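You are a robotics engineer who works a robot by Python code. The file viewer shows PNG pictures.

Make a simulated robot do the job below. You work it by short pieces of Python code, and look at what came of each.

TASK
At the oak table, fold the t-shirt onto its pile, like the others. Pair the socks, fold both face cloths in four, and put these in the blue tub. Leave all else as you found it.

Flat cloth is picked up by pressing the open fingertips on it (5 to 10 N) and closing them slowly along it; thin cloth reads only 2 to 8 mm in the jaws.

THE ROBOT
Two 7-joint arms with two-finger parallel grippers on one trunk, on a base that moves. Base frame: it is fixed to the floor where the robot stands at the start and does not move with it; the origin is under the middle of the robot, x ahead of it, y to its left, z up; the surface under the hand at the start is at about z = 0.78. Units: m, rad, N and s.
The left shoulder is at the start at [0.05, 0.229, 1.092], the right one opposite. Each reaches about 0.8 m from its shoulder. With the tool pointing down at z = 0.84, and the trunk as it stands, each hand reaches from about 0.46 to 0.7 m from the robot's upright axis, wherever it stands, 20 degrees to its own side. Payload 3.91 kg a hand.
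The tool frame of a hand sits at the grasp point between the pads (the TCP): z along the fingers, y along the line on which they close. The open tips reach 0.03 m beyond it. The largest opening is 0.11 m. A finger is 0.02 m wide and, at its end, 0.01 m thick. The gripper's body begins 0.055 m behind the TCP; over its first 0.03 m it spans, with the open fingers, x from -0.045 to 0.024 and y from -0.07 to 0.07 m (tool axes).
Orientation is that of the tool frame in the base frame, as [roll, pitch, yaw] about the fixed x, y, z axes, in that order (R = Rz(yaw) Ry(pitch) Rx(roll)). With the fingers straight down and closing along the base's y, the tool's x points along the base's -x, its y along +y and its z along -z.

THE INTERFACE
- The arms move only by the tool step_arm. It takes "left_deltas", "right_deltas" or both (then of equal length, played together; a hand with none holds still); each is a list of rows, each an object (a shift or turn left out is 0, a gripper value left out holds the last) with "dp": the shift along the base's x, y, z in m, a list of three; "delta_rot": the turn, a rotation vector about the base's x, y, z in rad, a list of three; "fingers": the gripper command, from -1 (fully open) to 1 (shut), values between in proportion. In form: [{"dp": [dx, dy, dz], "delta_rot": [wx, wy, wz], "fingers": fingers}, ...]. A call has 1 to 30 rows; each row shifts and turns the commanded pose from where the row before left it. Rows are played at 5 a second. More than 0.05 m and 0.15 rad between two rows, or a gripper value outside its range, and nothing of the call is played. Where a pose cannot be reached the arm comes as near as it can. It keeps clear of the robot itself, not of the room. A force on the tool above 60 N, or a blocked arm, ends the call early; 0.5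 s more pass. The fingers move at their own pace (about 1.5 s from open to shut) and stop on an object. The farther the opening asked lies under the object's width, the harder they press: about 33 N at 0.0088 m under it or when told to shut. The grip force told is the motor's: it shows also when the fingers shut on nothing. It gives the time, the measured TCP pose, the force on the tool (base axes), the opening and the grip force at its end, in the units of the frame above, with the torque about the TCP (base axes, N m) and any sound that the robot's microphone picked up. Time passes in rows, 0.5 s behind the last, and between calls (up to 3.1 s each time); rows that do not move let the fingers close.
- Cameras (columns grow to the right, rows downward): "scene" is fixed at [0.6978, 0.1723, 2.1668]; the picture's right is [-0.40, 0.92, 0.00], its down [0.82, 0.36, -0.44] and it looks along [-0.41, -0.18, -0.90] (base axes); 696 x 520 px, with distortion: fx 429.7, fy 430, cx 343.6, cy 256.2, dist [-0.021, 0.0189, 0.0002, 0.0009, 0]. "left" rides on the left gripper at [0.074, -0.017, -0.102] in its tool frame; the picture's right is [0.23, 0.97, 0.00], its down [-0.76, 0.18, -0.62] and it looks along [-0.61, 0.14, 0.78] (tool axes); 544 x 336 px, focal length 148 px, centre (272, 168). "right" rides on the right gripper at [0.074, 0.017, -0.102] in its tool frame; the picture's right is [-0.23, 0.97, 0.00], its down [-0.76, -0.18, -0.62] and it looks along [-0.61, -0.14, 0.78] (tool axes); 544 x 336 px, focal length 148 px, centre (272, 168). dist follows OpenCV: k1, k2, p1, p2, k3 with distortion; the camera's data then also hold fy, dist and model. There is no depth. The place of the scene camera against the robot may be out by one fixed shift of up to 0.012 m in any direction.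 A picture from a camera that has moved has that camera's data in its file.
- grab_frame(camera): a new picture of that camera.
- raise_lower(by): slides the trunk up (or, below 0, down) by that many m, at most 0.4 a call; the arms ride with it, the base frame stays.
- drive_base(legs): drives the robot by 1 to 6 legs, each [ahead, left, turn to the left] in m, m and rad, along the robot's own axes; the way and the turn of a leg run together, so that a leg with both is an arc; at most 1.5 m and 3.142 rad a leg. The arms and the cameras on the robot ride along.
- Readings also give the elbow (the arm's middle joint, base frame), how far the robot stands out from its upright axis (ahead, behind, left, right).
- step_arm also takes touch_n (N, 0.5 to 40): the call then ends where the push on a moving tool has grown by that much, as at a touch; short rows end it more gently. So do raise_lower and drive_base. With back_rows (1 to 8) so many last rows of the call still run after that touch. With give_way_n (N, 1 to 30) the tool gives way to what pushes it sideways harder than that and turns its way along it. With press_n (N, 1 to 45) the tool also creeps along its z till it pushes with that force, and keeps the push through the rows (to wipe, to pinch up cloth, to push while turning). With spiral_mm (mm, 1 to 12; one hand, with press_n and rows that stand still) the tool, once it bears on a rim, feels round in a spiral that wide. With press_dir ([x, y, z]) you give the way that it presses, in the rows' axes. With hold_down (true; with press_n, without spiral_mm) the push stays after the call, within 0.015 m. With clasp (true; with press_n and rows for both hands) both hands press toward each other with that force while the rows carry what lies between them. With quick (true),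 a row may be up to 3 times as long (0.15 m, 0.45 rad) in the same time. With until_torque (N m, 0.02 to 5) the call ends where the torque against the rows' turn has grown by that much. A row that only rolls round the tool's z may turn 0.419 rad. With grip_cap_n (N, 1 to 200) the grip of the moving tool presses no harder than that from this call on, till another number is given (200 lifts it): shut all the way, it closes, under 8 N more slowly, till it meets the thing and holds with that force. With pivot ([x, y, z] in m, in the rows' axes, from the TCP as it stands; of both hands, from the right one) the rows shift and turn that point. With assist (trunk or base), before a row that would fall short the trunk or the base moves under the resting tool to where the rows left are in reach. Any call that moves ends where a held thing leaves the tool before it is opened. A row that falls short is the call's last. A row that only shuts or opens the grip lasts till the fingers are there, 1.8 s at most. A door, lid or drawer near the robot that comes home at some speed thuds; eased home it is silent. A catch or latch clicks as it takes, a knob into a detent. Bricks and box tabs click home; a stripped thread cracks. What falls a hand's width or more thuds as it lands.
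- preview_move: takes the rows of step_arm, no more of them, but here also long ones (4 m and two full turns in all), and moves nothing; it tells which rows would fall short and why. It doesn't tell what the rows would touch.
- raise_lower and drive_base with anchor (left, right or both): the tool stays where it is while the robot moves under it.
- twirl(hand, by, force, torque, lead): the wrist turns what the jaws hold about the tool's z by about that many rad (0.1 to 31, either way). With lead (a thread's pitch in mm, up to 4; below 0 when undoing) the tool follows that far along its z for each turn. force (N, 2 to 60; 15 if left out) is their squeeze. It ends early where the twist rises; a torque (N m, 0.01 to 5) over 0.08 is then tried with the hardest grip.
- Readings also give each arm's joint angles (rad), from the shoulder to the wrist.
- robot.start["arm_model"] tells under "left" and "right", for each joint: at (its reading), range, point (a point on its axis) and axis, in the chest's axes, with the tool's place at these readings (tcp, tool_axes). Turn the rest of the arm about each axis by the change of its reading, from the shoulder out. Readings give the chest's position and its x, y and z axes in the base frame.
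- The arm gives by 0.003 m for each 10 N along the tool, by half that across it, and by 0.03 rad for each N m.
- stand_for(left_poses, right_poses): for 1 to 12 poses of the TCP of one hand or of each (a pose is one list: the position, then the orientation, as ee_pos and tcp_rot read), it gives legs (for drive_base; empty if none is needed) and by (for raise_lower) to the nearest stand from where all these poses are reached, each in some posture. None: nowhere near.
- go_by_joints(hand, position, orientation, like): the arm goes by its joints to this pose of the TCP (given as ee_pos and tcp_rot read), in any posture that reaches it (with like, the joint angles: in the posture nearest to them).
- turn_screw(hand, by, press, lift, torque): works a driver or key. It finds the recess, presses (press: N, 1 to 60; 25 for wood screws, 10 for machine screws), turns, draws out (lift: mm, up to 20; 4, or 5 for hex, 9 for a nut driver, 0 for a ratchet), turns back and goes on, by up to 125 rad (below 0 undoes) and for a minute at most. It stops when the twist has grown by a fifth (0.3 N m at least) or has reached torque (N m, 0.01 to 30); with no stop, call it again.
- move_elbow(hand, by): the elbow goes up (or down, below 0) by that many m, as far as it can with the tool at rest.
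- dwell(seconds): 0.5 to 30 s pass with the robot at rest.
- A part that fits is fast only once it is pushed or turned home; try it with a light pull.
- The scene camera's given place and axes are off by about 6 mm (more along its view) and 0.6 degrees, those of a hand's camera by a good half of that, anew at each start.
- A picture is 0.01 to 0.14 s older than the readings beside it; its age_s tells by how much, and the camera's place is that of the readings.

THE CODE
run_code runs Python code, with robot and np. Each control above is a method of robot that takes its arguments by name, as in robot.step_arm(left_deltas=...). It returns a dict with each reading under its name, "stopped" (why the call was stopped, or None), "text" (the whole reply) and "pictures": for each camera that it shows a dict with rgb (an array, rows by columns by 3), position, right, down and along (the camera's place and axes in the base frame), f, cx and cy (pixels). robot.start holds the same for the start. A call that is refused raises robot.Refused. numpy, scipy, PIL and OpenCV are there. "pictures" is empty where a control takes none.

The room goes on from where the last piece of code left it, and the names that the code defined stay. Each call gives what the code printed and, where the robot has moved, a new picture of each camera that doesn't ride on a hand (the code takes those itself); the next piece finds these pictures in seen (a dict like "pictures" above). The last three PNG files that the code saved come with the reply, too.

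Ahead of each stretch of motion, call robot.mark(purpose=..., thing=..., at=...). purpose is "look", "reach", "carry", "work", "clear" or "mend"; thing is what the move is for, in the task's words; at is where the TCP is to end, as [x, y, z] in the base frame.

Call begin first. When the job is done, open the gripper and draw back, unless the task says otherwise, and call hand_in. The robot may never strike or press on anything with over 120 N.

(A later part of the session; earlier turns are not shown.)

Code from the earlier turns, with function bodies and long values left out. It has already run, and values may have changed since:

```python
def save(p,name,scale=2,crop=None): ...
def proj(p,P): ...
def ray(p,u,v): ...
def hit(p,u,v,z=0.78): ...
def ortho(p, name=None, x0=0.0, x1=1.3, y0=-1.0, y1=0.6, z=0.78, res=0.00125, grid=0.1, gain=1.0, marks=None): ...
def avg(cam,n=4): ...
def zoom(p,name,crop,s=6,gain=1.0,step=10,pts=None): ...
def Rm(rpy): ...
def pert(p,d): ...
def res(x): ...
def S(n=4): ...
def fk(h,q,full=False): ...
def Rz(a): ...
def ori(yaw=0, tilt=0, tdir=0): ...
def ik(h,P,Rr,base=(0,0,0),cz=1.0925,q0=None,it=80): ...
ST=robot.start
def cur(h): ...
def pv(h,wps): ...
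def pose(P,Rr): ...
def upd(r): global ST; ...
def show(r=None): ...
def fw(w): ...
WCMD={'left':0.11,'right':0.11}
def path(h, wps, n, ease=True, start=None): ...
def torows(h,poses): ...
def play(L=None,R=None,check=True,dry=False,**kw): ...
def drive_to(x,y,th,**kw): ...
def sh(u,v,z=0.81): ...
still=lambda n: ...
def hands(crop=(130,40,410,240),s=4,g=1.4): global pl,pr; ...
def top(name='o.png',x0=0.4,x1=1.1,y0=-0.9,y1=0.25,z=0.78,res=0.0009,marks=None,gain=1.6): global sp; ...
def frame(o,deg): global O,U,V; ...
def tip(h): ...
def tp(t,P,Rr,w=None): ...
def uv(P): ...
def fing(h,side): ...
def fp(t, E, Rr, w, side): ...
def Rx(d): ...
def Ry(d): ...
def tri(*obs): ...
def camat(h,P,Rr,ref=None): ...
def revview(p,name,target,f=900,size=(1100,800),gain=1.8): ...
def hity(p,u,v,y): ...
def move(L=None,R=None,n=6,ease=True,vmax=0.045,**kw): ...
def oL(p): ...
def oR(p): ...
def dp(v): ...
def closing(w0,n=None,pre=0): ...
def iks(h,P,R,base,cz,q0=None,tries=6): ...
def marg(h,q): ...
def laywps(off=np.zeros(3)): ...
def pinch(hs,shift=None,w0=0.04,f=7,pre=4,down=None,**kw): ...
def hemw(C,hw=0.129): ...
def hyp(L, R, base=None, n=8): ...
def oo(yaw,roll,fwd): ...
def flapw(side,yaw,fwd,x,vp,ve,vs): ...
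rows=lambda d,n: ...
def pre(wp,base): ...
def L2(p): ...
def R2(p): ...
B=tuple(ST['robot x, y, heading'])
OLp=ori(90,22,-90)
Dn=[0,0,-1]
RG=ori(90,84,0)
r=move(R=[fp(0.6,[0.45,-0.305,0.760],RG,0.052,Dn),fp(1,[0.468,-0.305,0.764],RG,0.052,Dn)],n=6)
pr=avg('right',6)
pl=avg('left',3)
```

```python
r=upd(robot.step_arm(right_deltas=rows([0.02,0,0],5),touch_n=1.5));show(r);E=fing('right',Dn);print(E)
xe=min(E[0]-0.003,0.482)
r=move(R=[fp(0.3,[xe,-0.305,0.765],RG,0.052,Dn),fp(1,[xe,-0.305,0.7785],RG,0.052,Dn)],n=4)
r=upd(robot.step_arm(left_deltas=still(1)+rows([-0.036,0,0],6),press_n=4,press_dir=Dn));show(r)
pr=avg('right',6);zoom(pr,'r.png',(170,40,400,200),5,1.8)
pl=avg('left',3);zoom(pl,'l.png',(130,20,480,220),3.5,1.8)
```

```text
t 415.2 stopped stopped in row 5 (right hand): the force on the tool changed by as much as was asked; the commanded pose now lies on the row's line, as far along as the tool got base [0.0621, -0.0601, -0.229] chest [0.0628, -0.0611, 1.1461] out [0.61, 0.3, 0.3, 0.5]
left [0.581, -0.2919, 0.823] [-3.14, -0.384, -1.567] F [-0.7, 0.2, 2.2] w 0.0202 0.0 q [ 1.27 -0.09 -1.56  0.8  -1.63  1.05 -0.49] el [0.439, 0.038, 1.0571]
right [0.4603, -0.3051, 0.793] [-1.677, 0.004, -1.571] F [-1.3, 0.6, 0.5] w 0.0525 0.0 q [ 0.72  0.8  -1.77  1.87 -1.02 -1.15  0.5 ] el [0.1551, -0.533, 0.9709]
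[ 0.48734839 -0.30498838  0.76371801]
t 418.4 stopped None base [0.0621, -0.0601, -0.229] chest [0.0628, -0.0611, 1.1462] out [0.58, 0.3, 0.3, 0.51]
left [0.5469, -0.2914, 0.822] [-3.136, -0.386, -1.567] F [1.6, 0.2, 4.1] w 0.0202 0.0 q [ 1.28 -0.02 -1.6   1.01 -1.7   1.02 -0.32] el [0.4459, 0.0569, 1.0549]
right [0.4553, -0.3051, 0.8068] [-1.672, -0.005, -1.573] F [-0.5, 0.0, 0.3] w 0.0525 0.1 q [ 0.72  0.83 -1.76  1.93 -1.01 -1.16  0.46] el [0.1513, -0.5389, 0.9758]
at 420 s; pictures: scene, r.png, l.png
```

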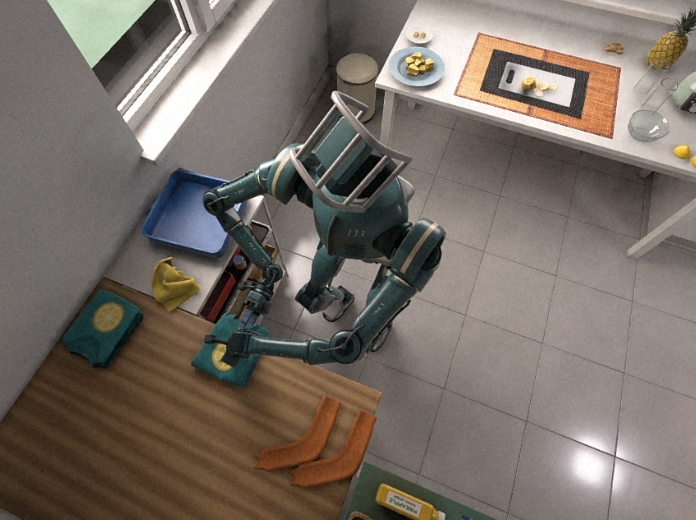

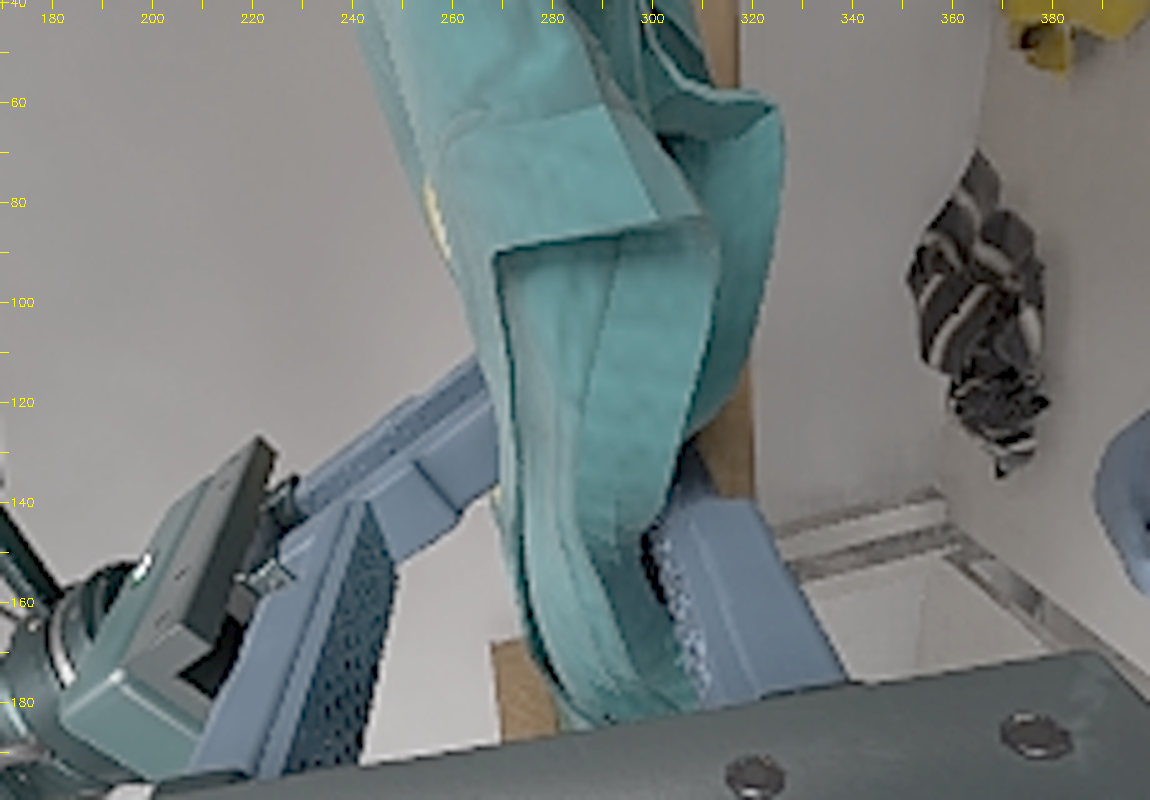

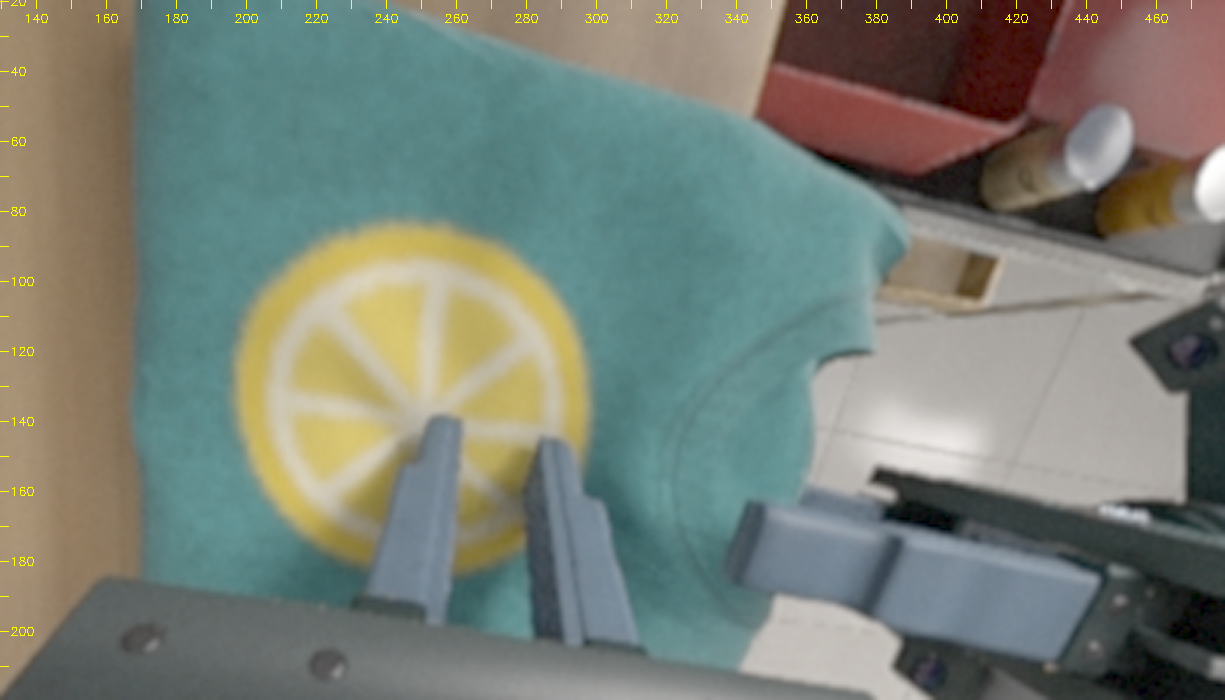

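```python
pr=avg('right',10);pl=avg('left',6)
for q in ((358,163),(350,190),(378,120),(332,160)): print(q,hit(pl,*q,0.79).round(3))
print([hity(pr,*q,-0.315) for q in((297,148),(303,138),(306,130),(286,145),(272,130))])
E=fing('right',Dn);print(E)
pts=[[E[0]-d,y,E[2]+d*0.105] for d in(0,0.01,0.02,0.03,0.04) for y in(-0.315,-0.295)]
zoom(pr,'r.png',(260,95,335,185),12,2.3,pts=pts)
zoom(pr,'l.png',(260,95,335,185),12,2.3)
```

```text
(358, 163) [ 0.445 -0.304  0.79 ]
(350, 190) [ 0.442 -0.27   0.79 ]
(378, 120) [ 0.442 -0.352  0.79 ]
(332, 160) [ 0.476 -0.301  0.79 ]
[array([ 0.455, -0.315,  0.784]), array([ 0.468, -0.315,  0.776]), array([ 0.482, -0.315,  0.769]), array([ 0.464, -0.315,  0.792]), array([ 0.501, -0.315,  0.8  ])]
[ 0.48249405 -0.30530566  0.77765375]
at 420 s; pictures: r.png, l.png
```

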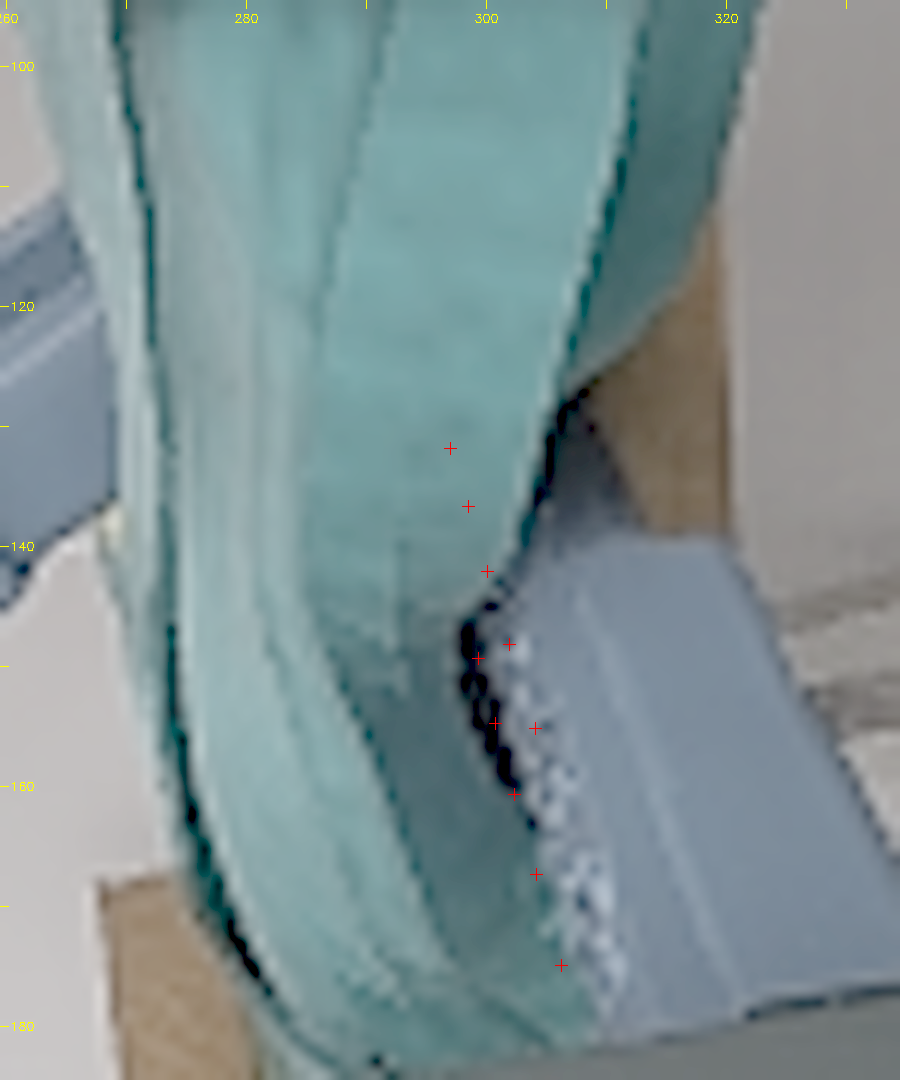

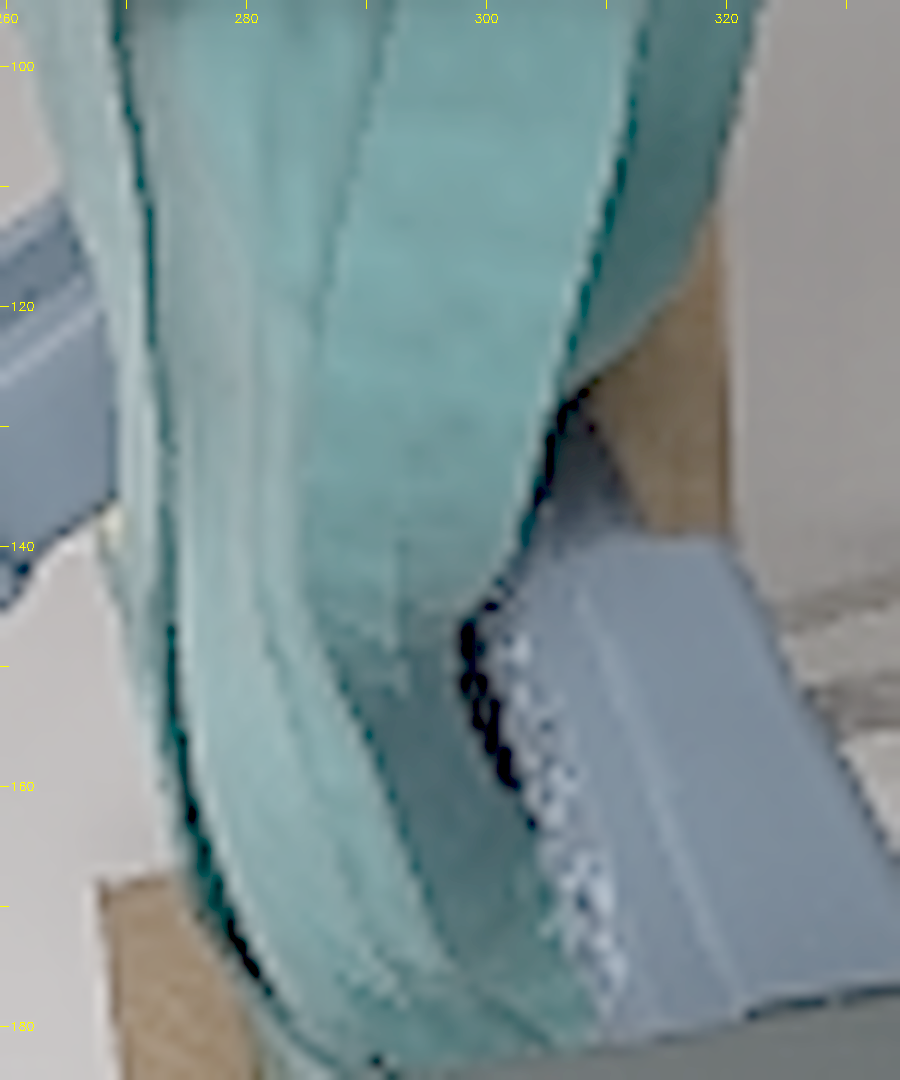

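```python
robot.mark(purpose='reach',thing='t-shirt',at=[0.453,-0.305,0.786])
cr=closing(0.052,n=6)
yax=RG[:,1]*np.sign(RG[2,1])
for k in range(6): cr[k]['dp']=[float(v) for v in -yax*0.0215/6+np.array([-0.0003,0,0])]
r=upd(robot.step_arm(right_deltas=cr+still(1)));WCMD['right']=0;show(r)
pr=avg('right',4);zoom(pr,'r.png',(170,40,400,200),5,1.8)
robot.mark(purpose='clear',thing='t-shirt',at=[0.52,-0.05,0.93])
r=move(L=[tp(0.3,[0.55,-0.28,0.86],OLp),tp(1,[0.53,-0.02,0.90],ori(150,10,-90),0.04)],n=10);show(r)
top(x0=0.38,x1=0.80,y0=-0.55,y1=-0.05,z=0.80,res=0.0005)
```

```text
t 421.4 stopped None base [0.0621, -0.0601, -0.229] chest [0.0627, -0.061, 1.1462] out [0.58, 0.3, 0.3, 0.5]
left [0.5468, -0.2913, 0.822] [-3.136, -0.386, -1.567] F [1.2, 0.2, 4.1] w 0.0202 0.0 q [ 1.27 -0.02 -1.6   1.01 -1.7   1.02 -0.32] el [0.4459, 0.0569, 1.0549]
right [0.4513, -0.3049, 0.7866] [-1.674, -0.009, -1.573] F [-0.5, -0.2, 3.2] w 0.0071 8.4 q [ 0.69  0.81 -1.77  1.86 -1.06 -1.16  0.5 ] el [0.15, -0.532, 0.967]
t 425.0 stopped None base [0.0621, -0.0601, -0.229] chest [0.0628, -0.0611, 1.1462] out [0.54, 0.3, 0.5, 0.5]
left [0.5281, -0.0149, 0.9283] [2.983, -0.087, -0.522] F [-0.2, 0.5, -0.3] w 0.0393 0.0 q [ 1.46  0.81 -1.54  1.89 -1.6   1.38  0.78] el [0.4328, 0.304, 1.122]
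right [0.4513, -0.305, 0.7865] [-1.674, -0.009, -1.573] F [-0.6, -0.4, 3.3] w 0.0071 9.0 q [ 0.68  0.81 -1.77  1.86 -1.06 -1.16  0.5 ] el [0.1502, -0.5319, 0.966]
at 425 s; pictures: scene, r.png, o.png
```

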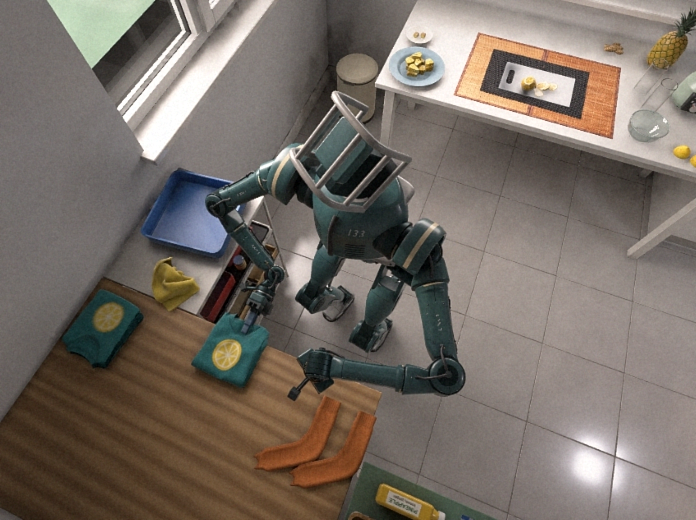

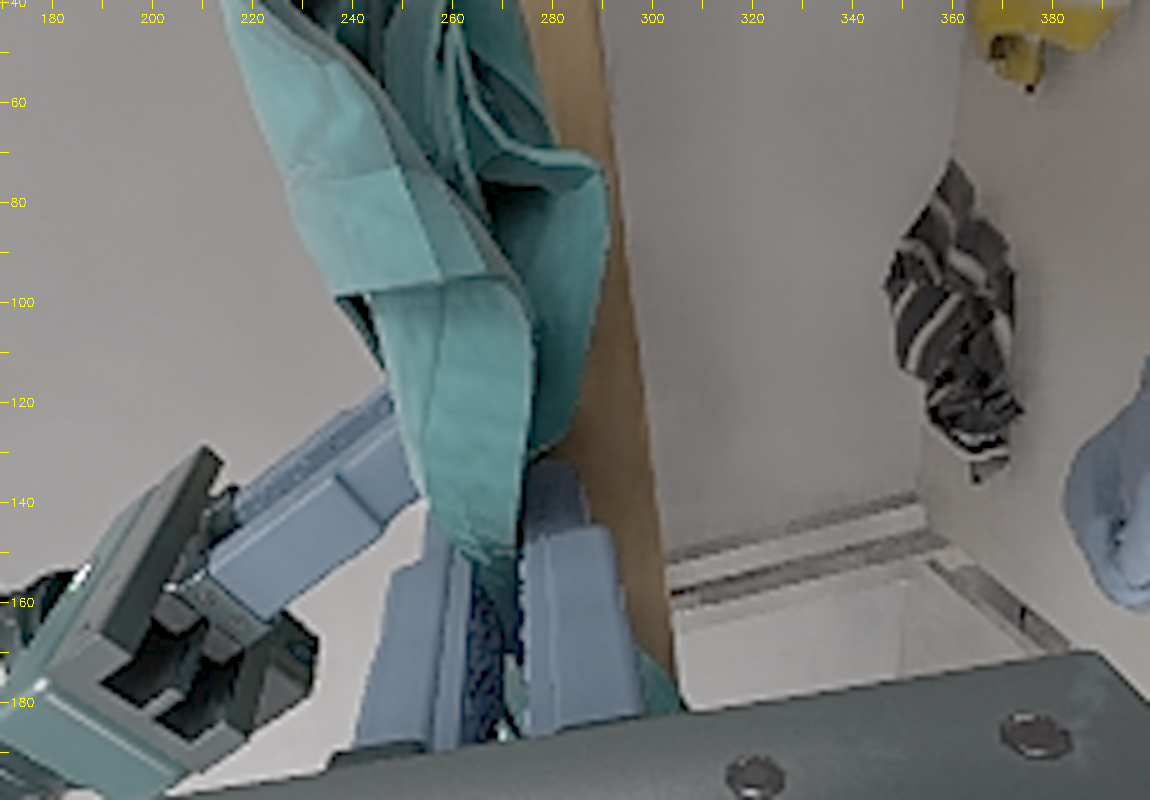

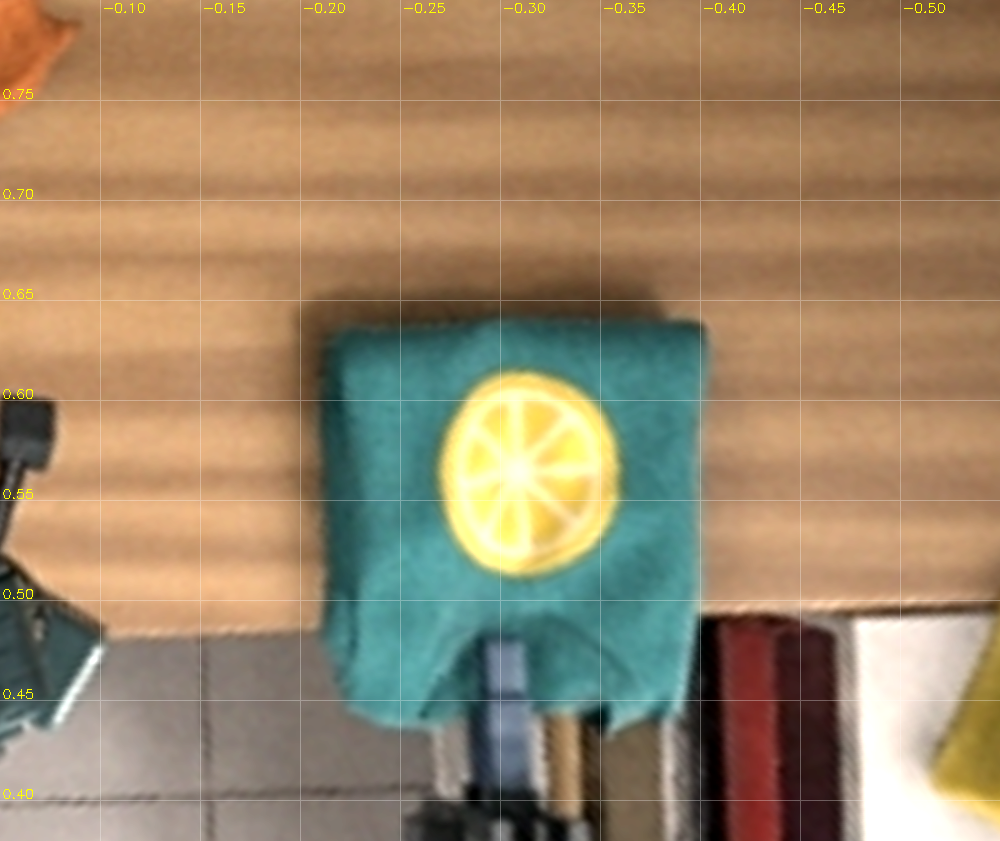

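```python
robot.mark(purpose='carry',thing='t-shirt',at=[0.71,-0.742,0.87])
r=move(R=[tp(0.12,[0.479,-0.305,0.805],ori(90,82,0)),tp(0.4,[0.515,-0.305,0.875],ori(90,58,0)),tp(0.72,[0.575,-0.305,0.965],ori(90,25,0)),tp(1,[0.595,-0.312,1.04],ori(90,6,0))],n=16);show(r)
pl=avg('left',4);rv=revview(pl,'l.png',[0.595,-0.31,0.96],f=1300,size=(900,800))
pr=avg('right',4);zoom(pr,'r.png',(170,40,400,200),5,1.8)
for B in ((0.27,-0.15,np.radians(0)),(0.27,-0.155,np.radians(8)),(0.275,-0.16,np.radians(14))):
  for cz in (1.09,1.04):
    out=[]
    for t in (0,15,25,35):
        Rr=ori(-90,t,180);e,q,el=iks('right',np.array([0.708,-0.742,0.845])-0.03*Rr[:,2],Rr,B,cz,q0=np.array([1.4,0.7,-1.5,1.2,1.5,-1.4,1.6]),tries=0);out.append((t,round(e,3),round(q[3],2),round(q[5],2),round(q[6],2),el.round(2).tolist()))
    print(np.round(B,2),cz,out)
```

```text
t 428.9 stopped None base [0.0621, -0.0601, -0.229] chest [0.0631, -0.0612, 1.1465] out [0.62, 0.3, 0.5, 0.4]
left [0.5283, -0.0154, 0.928] [2.985, -0.085, -0.523] F [-0.2, 0.4, -0.3] w 0.0393 0.1 q [ 1.46  0.81 -1.54  1.89 -1.6   1.38  0.78] el [0.433, 0.3028, 1.1219]
right [0.591, -0.3117, 1.0689] [-3.038, 0.005, -1.571] F [0.1, -0.5, -0.3] w 0.0068 7.6 q [ 1.7   0.4  -1.42  1.21  1.56 -1.72 -0.98] el [0.3191, -0.4609, 1.188]
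[ 0.27 -0.15  0.  ] 1.09 [(0, np.float64(0.0), np.float64(1.16), np.float64(-1.53), np.float64(1.41), [0.42, -0.67, 1.08]), (15, np.float64(0.0), np.float64(0.82), np.float64(-1.76), np.float64(1.3), [0.48, -0.64, 1.08]), (25, np.float64(0.0), np.float64(0.44), np.float64(-1.87), np.float64(1.13), [0.54, -0.6, 1.07]), (35, np.float64(0.018), np.float64(0.13), np.float64(-1.94), np.float64(0.97), [0.57, -0.56, 1.06])]
[ 0.27 -0.15  0.  ] 1.04 [(0, np.float64(0.0), np.float64(1.16), np.float64(-1.66), np.float64(1.41), [0.42, -0.67, 1.04]), (15, np.float64(0.0), np.float64(0.83), np.float64(-1.87), np.float64(1.3), [0.48, -0.64, 1.04]), (25, np.float64(0.0), np.float64(0.47), np.float64(-1.96), np.float64(1.13), [0.53, -0.6, 1.04]), (35, np.float64(0.016), np.float64(0.13), np.float64(-1.98), np.float64(0.93), [0.57, -0.56, 1.03])]
[ 0.27 -0.16  0.14] 1.09 [(0, np.float64(0.0), np.float64(1.29), np.float64(-1.49), np.float64(1.43), [0.41, -0.68, 1.09]), (15, np.float64(0.0), np.float64(1.01), np.float64(-1.75), np.float64(1.35), [0.48, -0.66, 1.08]), (25, np.float64(0.0), np.float64(0.75), np.float64(-1.88), np.float64(1.25), [0.52, -0.63, 1.08]), (35, np.float64(0.0), np.float64(0.28), np.float64(-1.97), np.float64(1.02), [0.58, -0.58, 1.06])]
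[ 0.27 -0.16  0.14] 1.04 [(0, np.float64(0.0), np.float64(1.29), np.float64(-1.65), np.float64(1.43), [0.41, -0.68, 1.04]), (15, np.float64(0.0), np.float64(1.01), np.float64(-1.89), np.float64(1.35), [0.48, -0.66, 1.04]), (25, np.float64(0.0), np.float64(0.77), np.float64(-1.97), np.float64(1.25), [0.52, -0.64, 1.05]), (35, np.float64(0.0), np.float64(0.38), np.float64(-1.98), np.float64(1.04), [0.58, -0.59, 1.05])]
[ 0.28 -0.16  0.24] 1.09 [(0, np.float64(0.0), np.float64(1.37), np.float64(-1.45), np.float64(1.42), [0.42, -0.68, 1.1]), (15, np.float64(0.0), np.float64(1.13), np.float64(-1.73), np.float64(1.38), [0.48, -0.67, 1.09]), (25, np.float64(0.0), np.float64(0.92), np.float64(-1.87), np.float64(1.31), [0.52, -0.65, 1.08]), (35, np.float64(0.0), np.float64(0.64), np.float64(-1.97), np.float64(1.18), [0.56, -0.62, 1.07])]
[ 0.28 -0.16  0.24] 1.04 [(0, np.float64(0.0), np.float64(1.37), np.float64(-1.63), np.float64(1.43), [0.41, -0.68, 1.05]), (15, np.float64(0.0), np.float64(1.13), np.float64(-1.88), np.float64(1.37), [0.47, -0.67, 1.04]), (25, np.float64(0.0), np.float64(0.94), np.float64(-1.98), np.float64(1.3), [0.52, -0.65, 1.05]), (35, np.float64(0.0), np.float64(0.69), np.float64(-1.98), np.float64(1.18), [0.56, -0.62, 1.07])]
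at 431 s; pictures: scene, l.png, r.png
```

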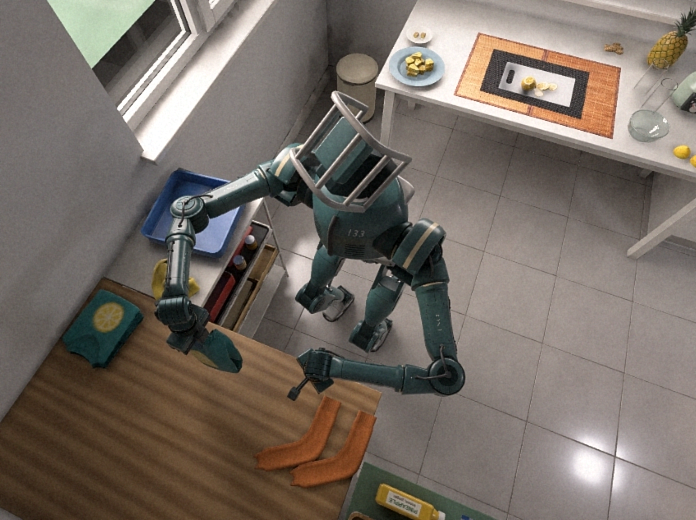

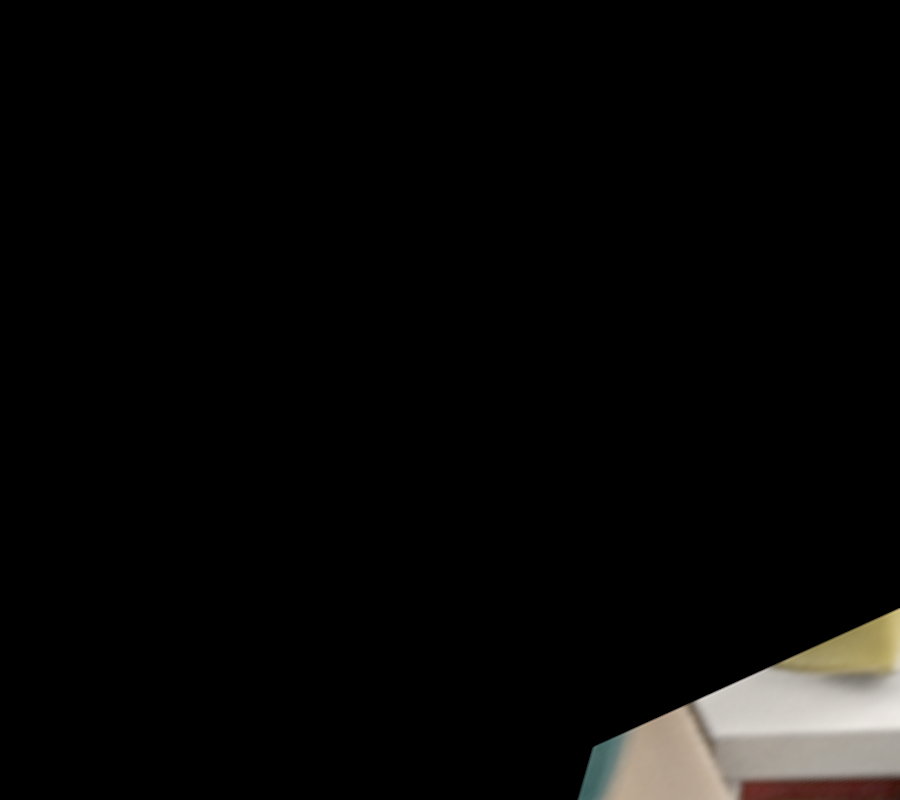

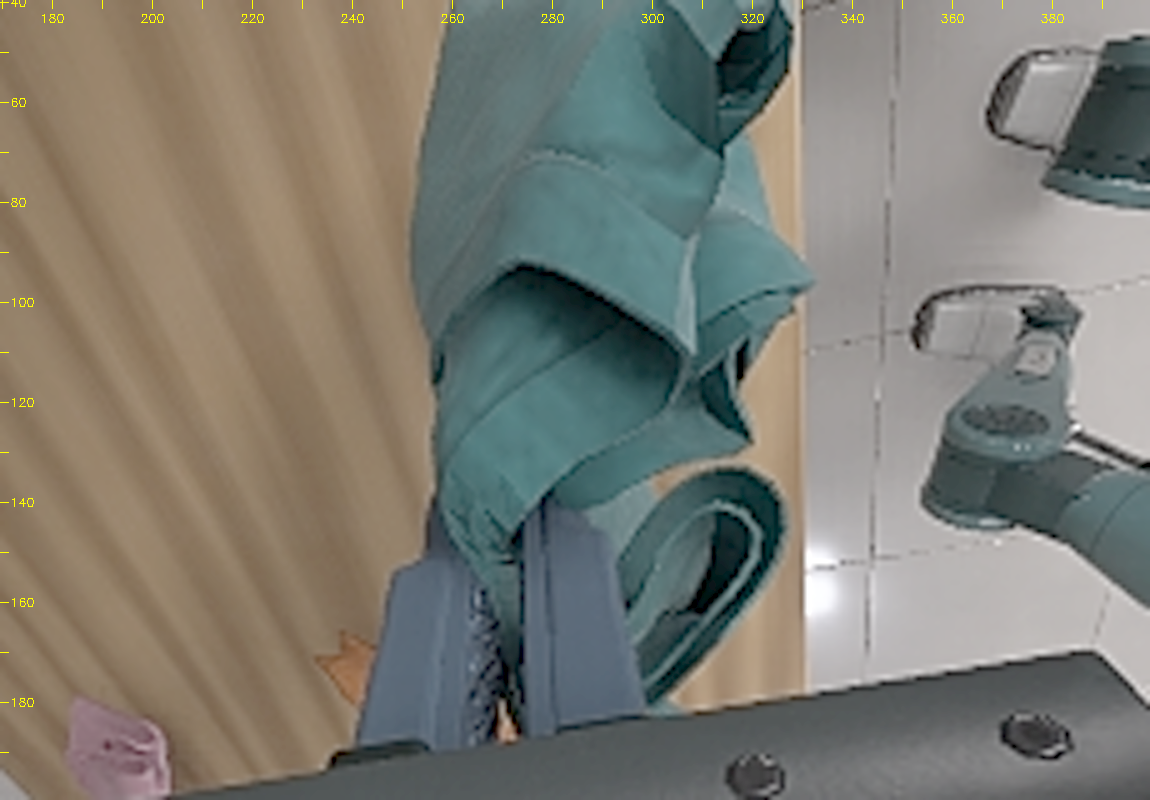

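```python
sp=S(12);zoom(sp,'o.png',(160,305,260,390),11,2.0)
pr=avg('right',6);zoom(pr,'r.png',(200,0,400,200),5,1.8)
pl=avg('left',4);zoom(pl,'l.png',(272,0,544,336),3,1.6)
```

```text
at 431 s; pictures: o.png, r.png, l.png
```

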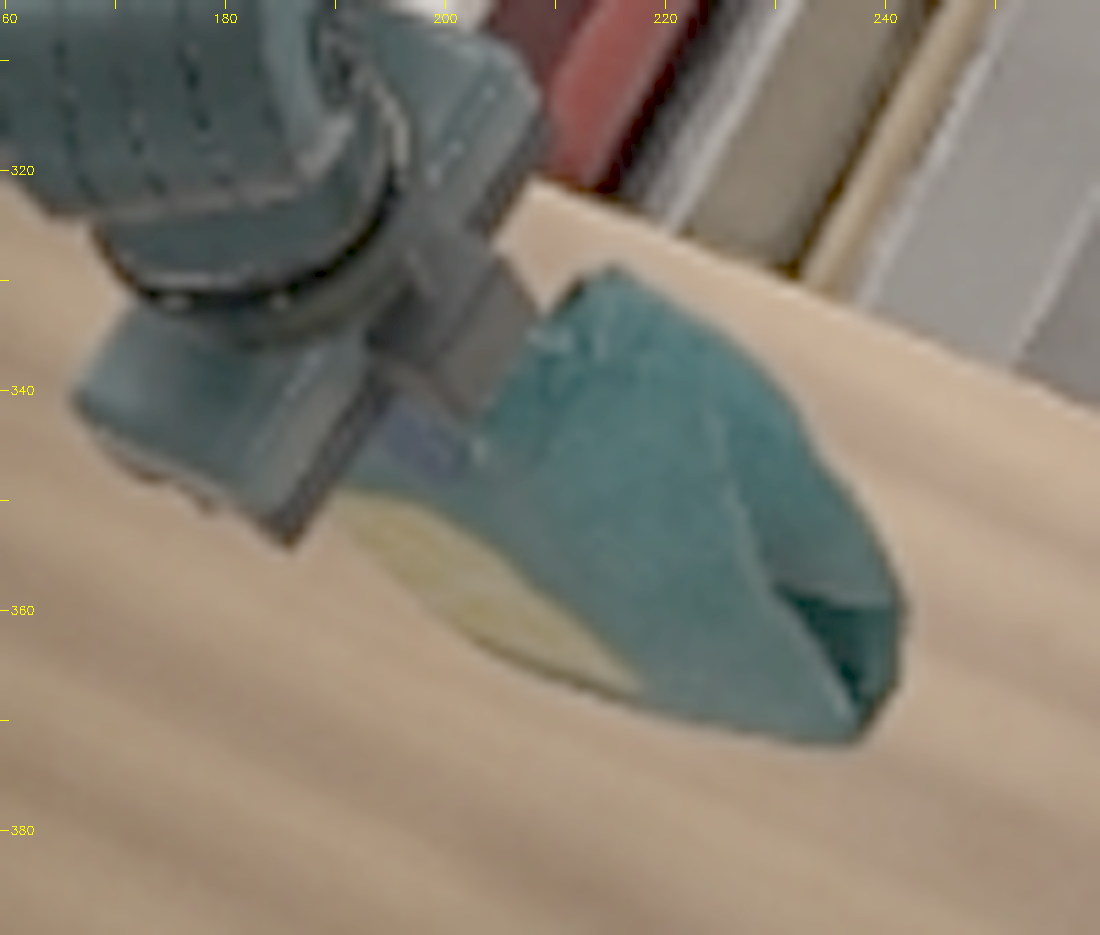

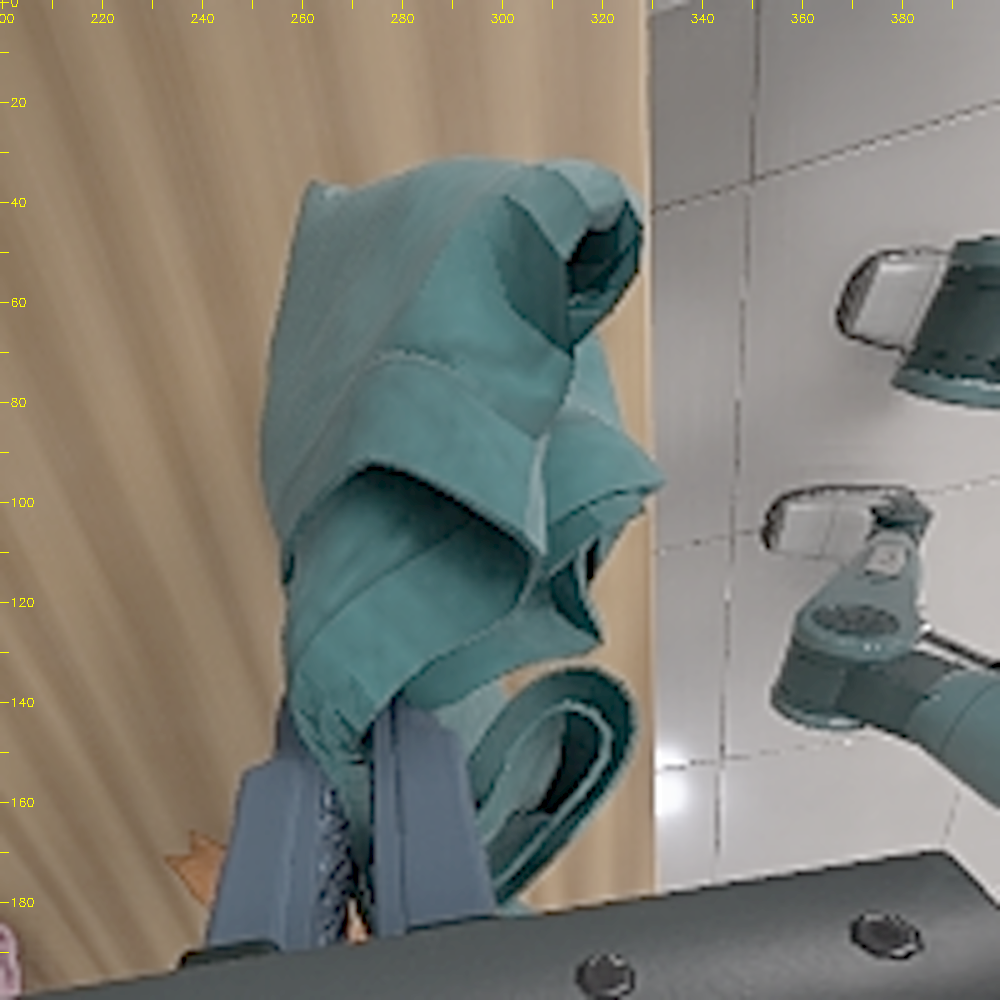

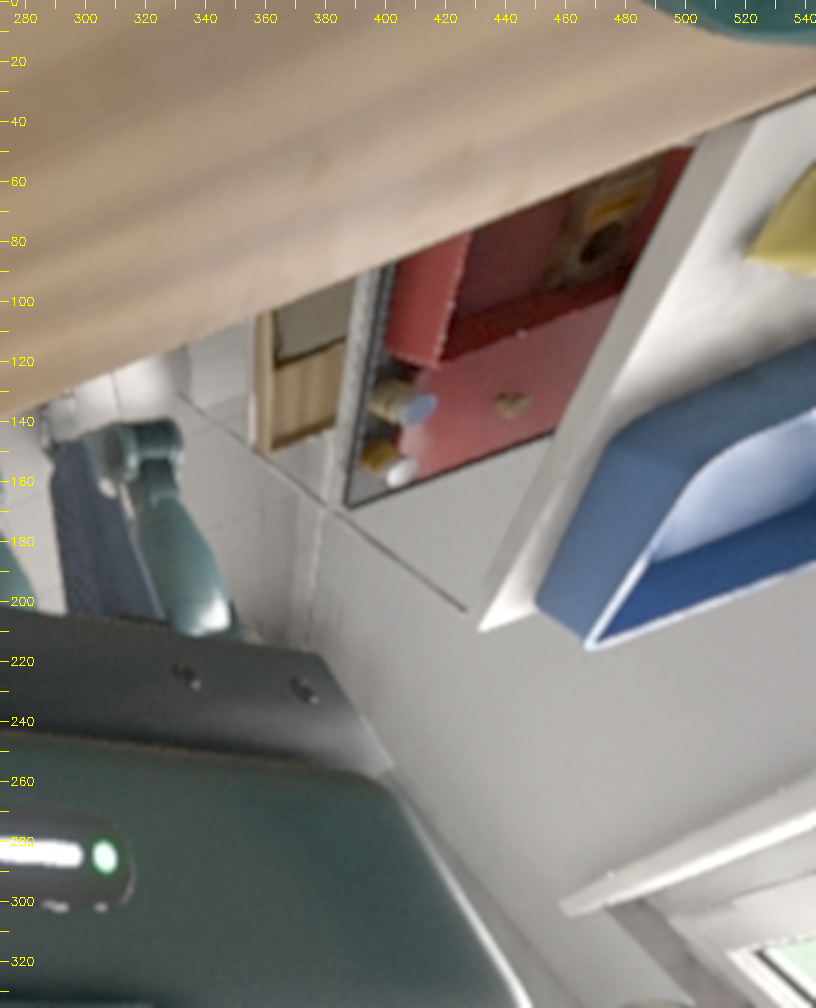

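```python
BQ=(0.268,-0.155,np.radians(8))
YP=-0.742
Wc=[tp(0.22,[0.83,-0.30,1.05],ori(60,6,0)),tp(0.48,[0.77,-0.45,1.06],ori(-10,10,0)),tp(0.74,[0.72,-0.58,1.07],ori(-72,35,0)),tp(1,[0.68,-0.66,1.08],ori(-90,82,0))]
print(hyp(None,Wc+[tp(0,[0.56,YP,1.03],ori(-90,50,0)),tp(0,[0.62,YP,0.96],ori(-90,25,0)),tp(0,[0.708,YP,0.85],ori(-90,20,180))],BQ))
r=drive_to(*BQ);show(r)
r=move(R=Wc,n=30,ease=False);show(r)
sp=S(6);zoom(sp,'o.png',(20,270,170,390),7,2.0)
pr=avg('right',4);zoom(pr,'r.png',(100,0,400,200),4,1.8)
```

```text
every row is in reach
t 433.1 stopped None base [0.2664, -0.1573, 0.138] chest [0.2676, -0.157, 1.1465] out [0.62, 0.3, 0.5, 0.4]
left [0.6858, 0.0517, 0.9275] [2.985, -0.085, -0.157] F [-0.4, 0.3, -0.1] w 0.0393 0.1 q [ 1.46  0.81 -1.54  1.89 -1.6   1.38  0.78] el [0.4831, 0.3153, 1.1221]
right [0.8509, -0.2022, 1.0691] [-3.04, 0.003, -1.206] F [0.2, -0.3, 0.0] w 0.0066 7.7 q [ 1.7   0.4  -1.42  1.21  1.56 -1.72 -0.98] el [0.6501, -0.4379, 1.188]
t 441.7 stopped None base [0.2669, -0.1576, 0.14] chest [0.2677, -0.1574, 1.1468] out [0.54, 0.3, 0.5, 0.58]
left [0.686, 0.0515, 0.9278] [2.985, -0.085, -0.157] F [-0.2, 0.3, 0.0] w 0.0393 0.0 q [ 1.46  0.81 -1.54  1.89 -1.61  1.38  0.78] el [0.4831, 0.3153, 1.1221]
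right [0.6508, -0.66, 1.084] [1.707, -0.004, 1.569] F [-0.1, 0.0, -0.1] w 0.0066 6.9 q [ 2.02  2.47 -1.82  2.22  1.57 -0.39  1.33] el [0.1731, -0.6119, 1.0419]
at 444 s; pictures: scene, o.png, r.png
```

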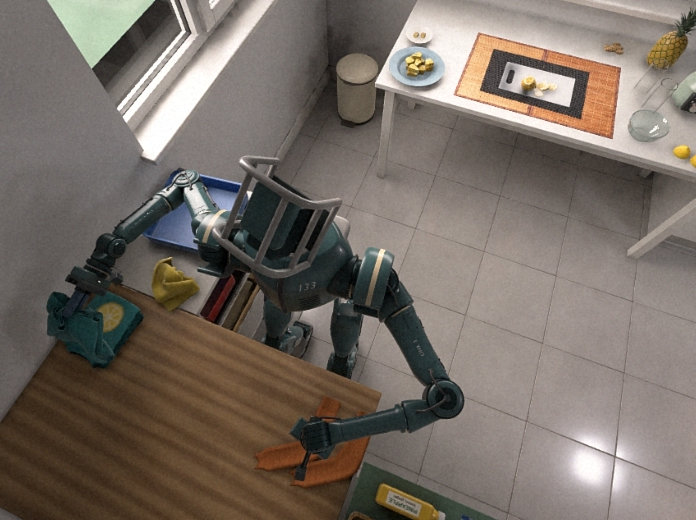

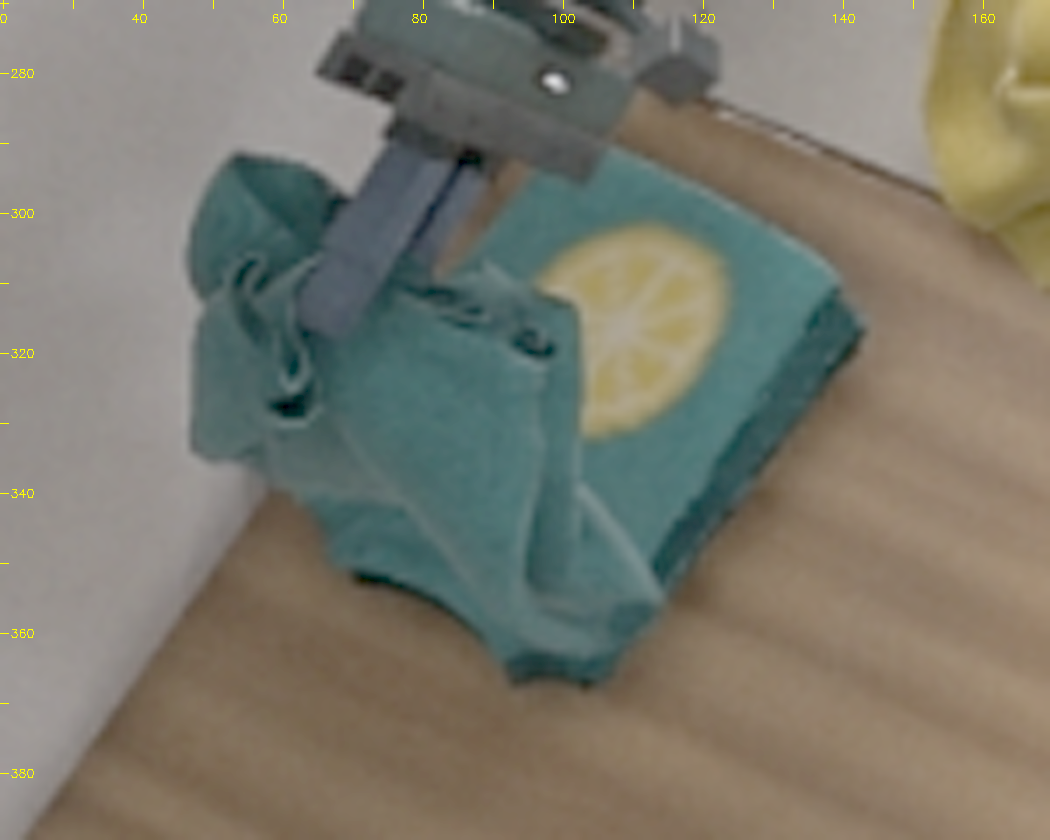

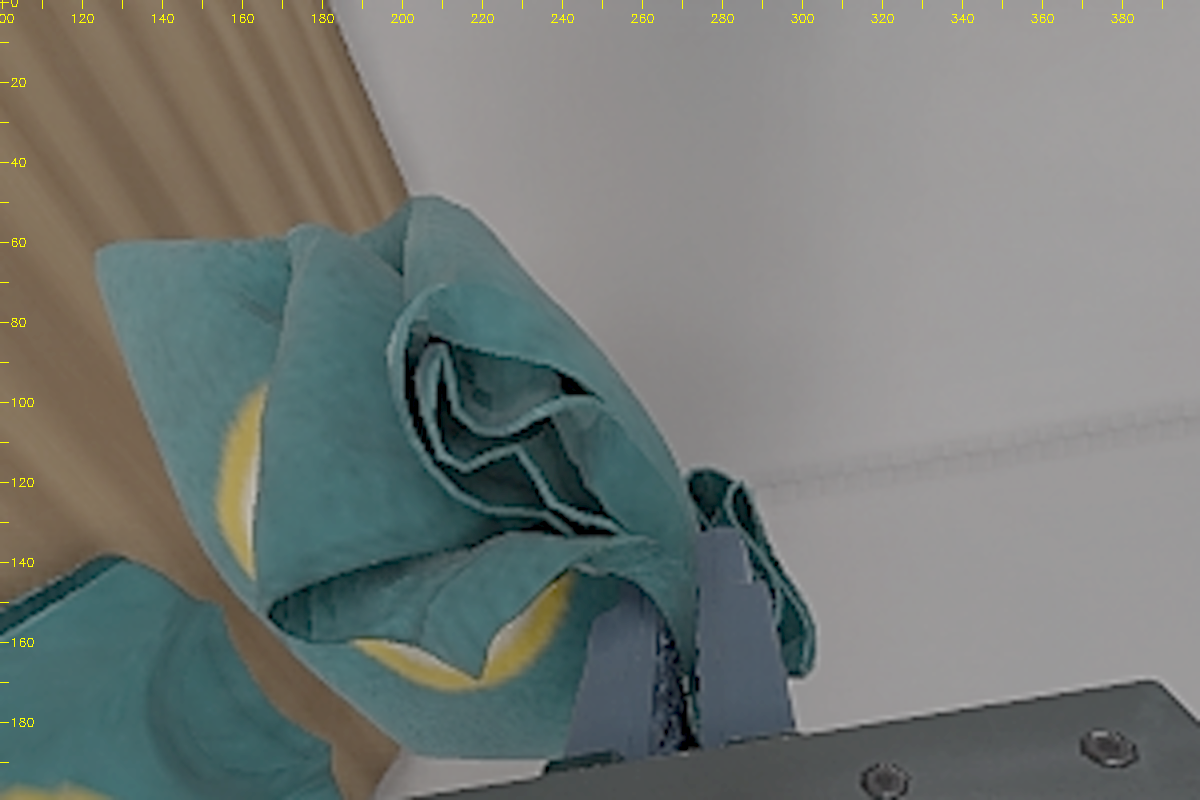

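```python
Rt=Rx(38)@ori(-90,104,0)
print(hyp(None,[tp(1,[0.70,-0.66,1.10],Rt)]))
r=move(R=[tp(1,[0.70,-0.66,1.10],Rt)],n=7);show(r)
sp=S(6);zoom(sp,'o.png',(10,270,160,390),7,2.0)
pr=avg('right',4);zoom(pr,'r.png',(100,0,400,200),4,1.8)
```

```text
every row is in reach
t 445.6 stopped None base [0.2669, -0.1576, 0.14] chest [0.2678, -0.1573, 1.1467] out [0.54, 0.3, 0.5, 0.58]
left [0.6861, 0.0516, 0.9276] [2.985, -0.085, -0.157] F [-0.4, 0.4, -0.2] w 0.0393 0.0 q [ 1.46  0.81 -1.54  1.89 -1.61  1.38  0.78] el [0.4831, 0.3153, 1.1221]
right [0.671, -0.6551, 1.0951] [1.33, -0.661, 1.576] F [-0.8, 0.1, -0.2] w 0.0066 7.5 q [ 2.35  2.56 -2.1   2.25  0.76 -0.17  2.51] el [0.2048, -0.5839, 0.964]
at 446 s; pictures: scene, o.png, r.png
```

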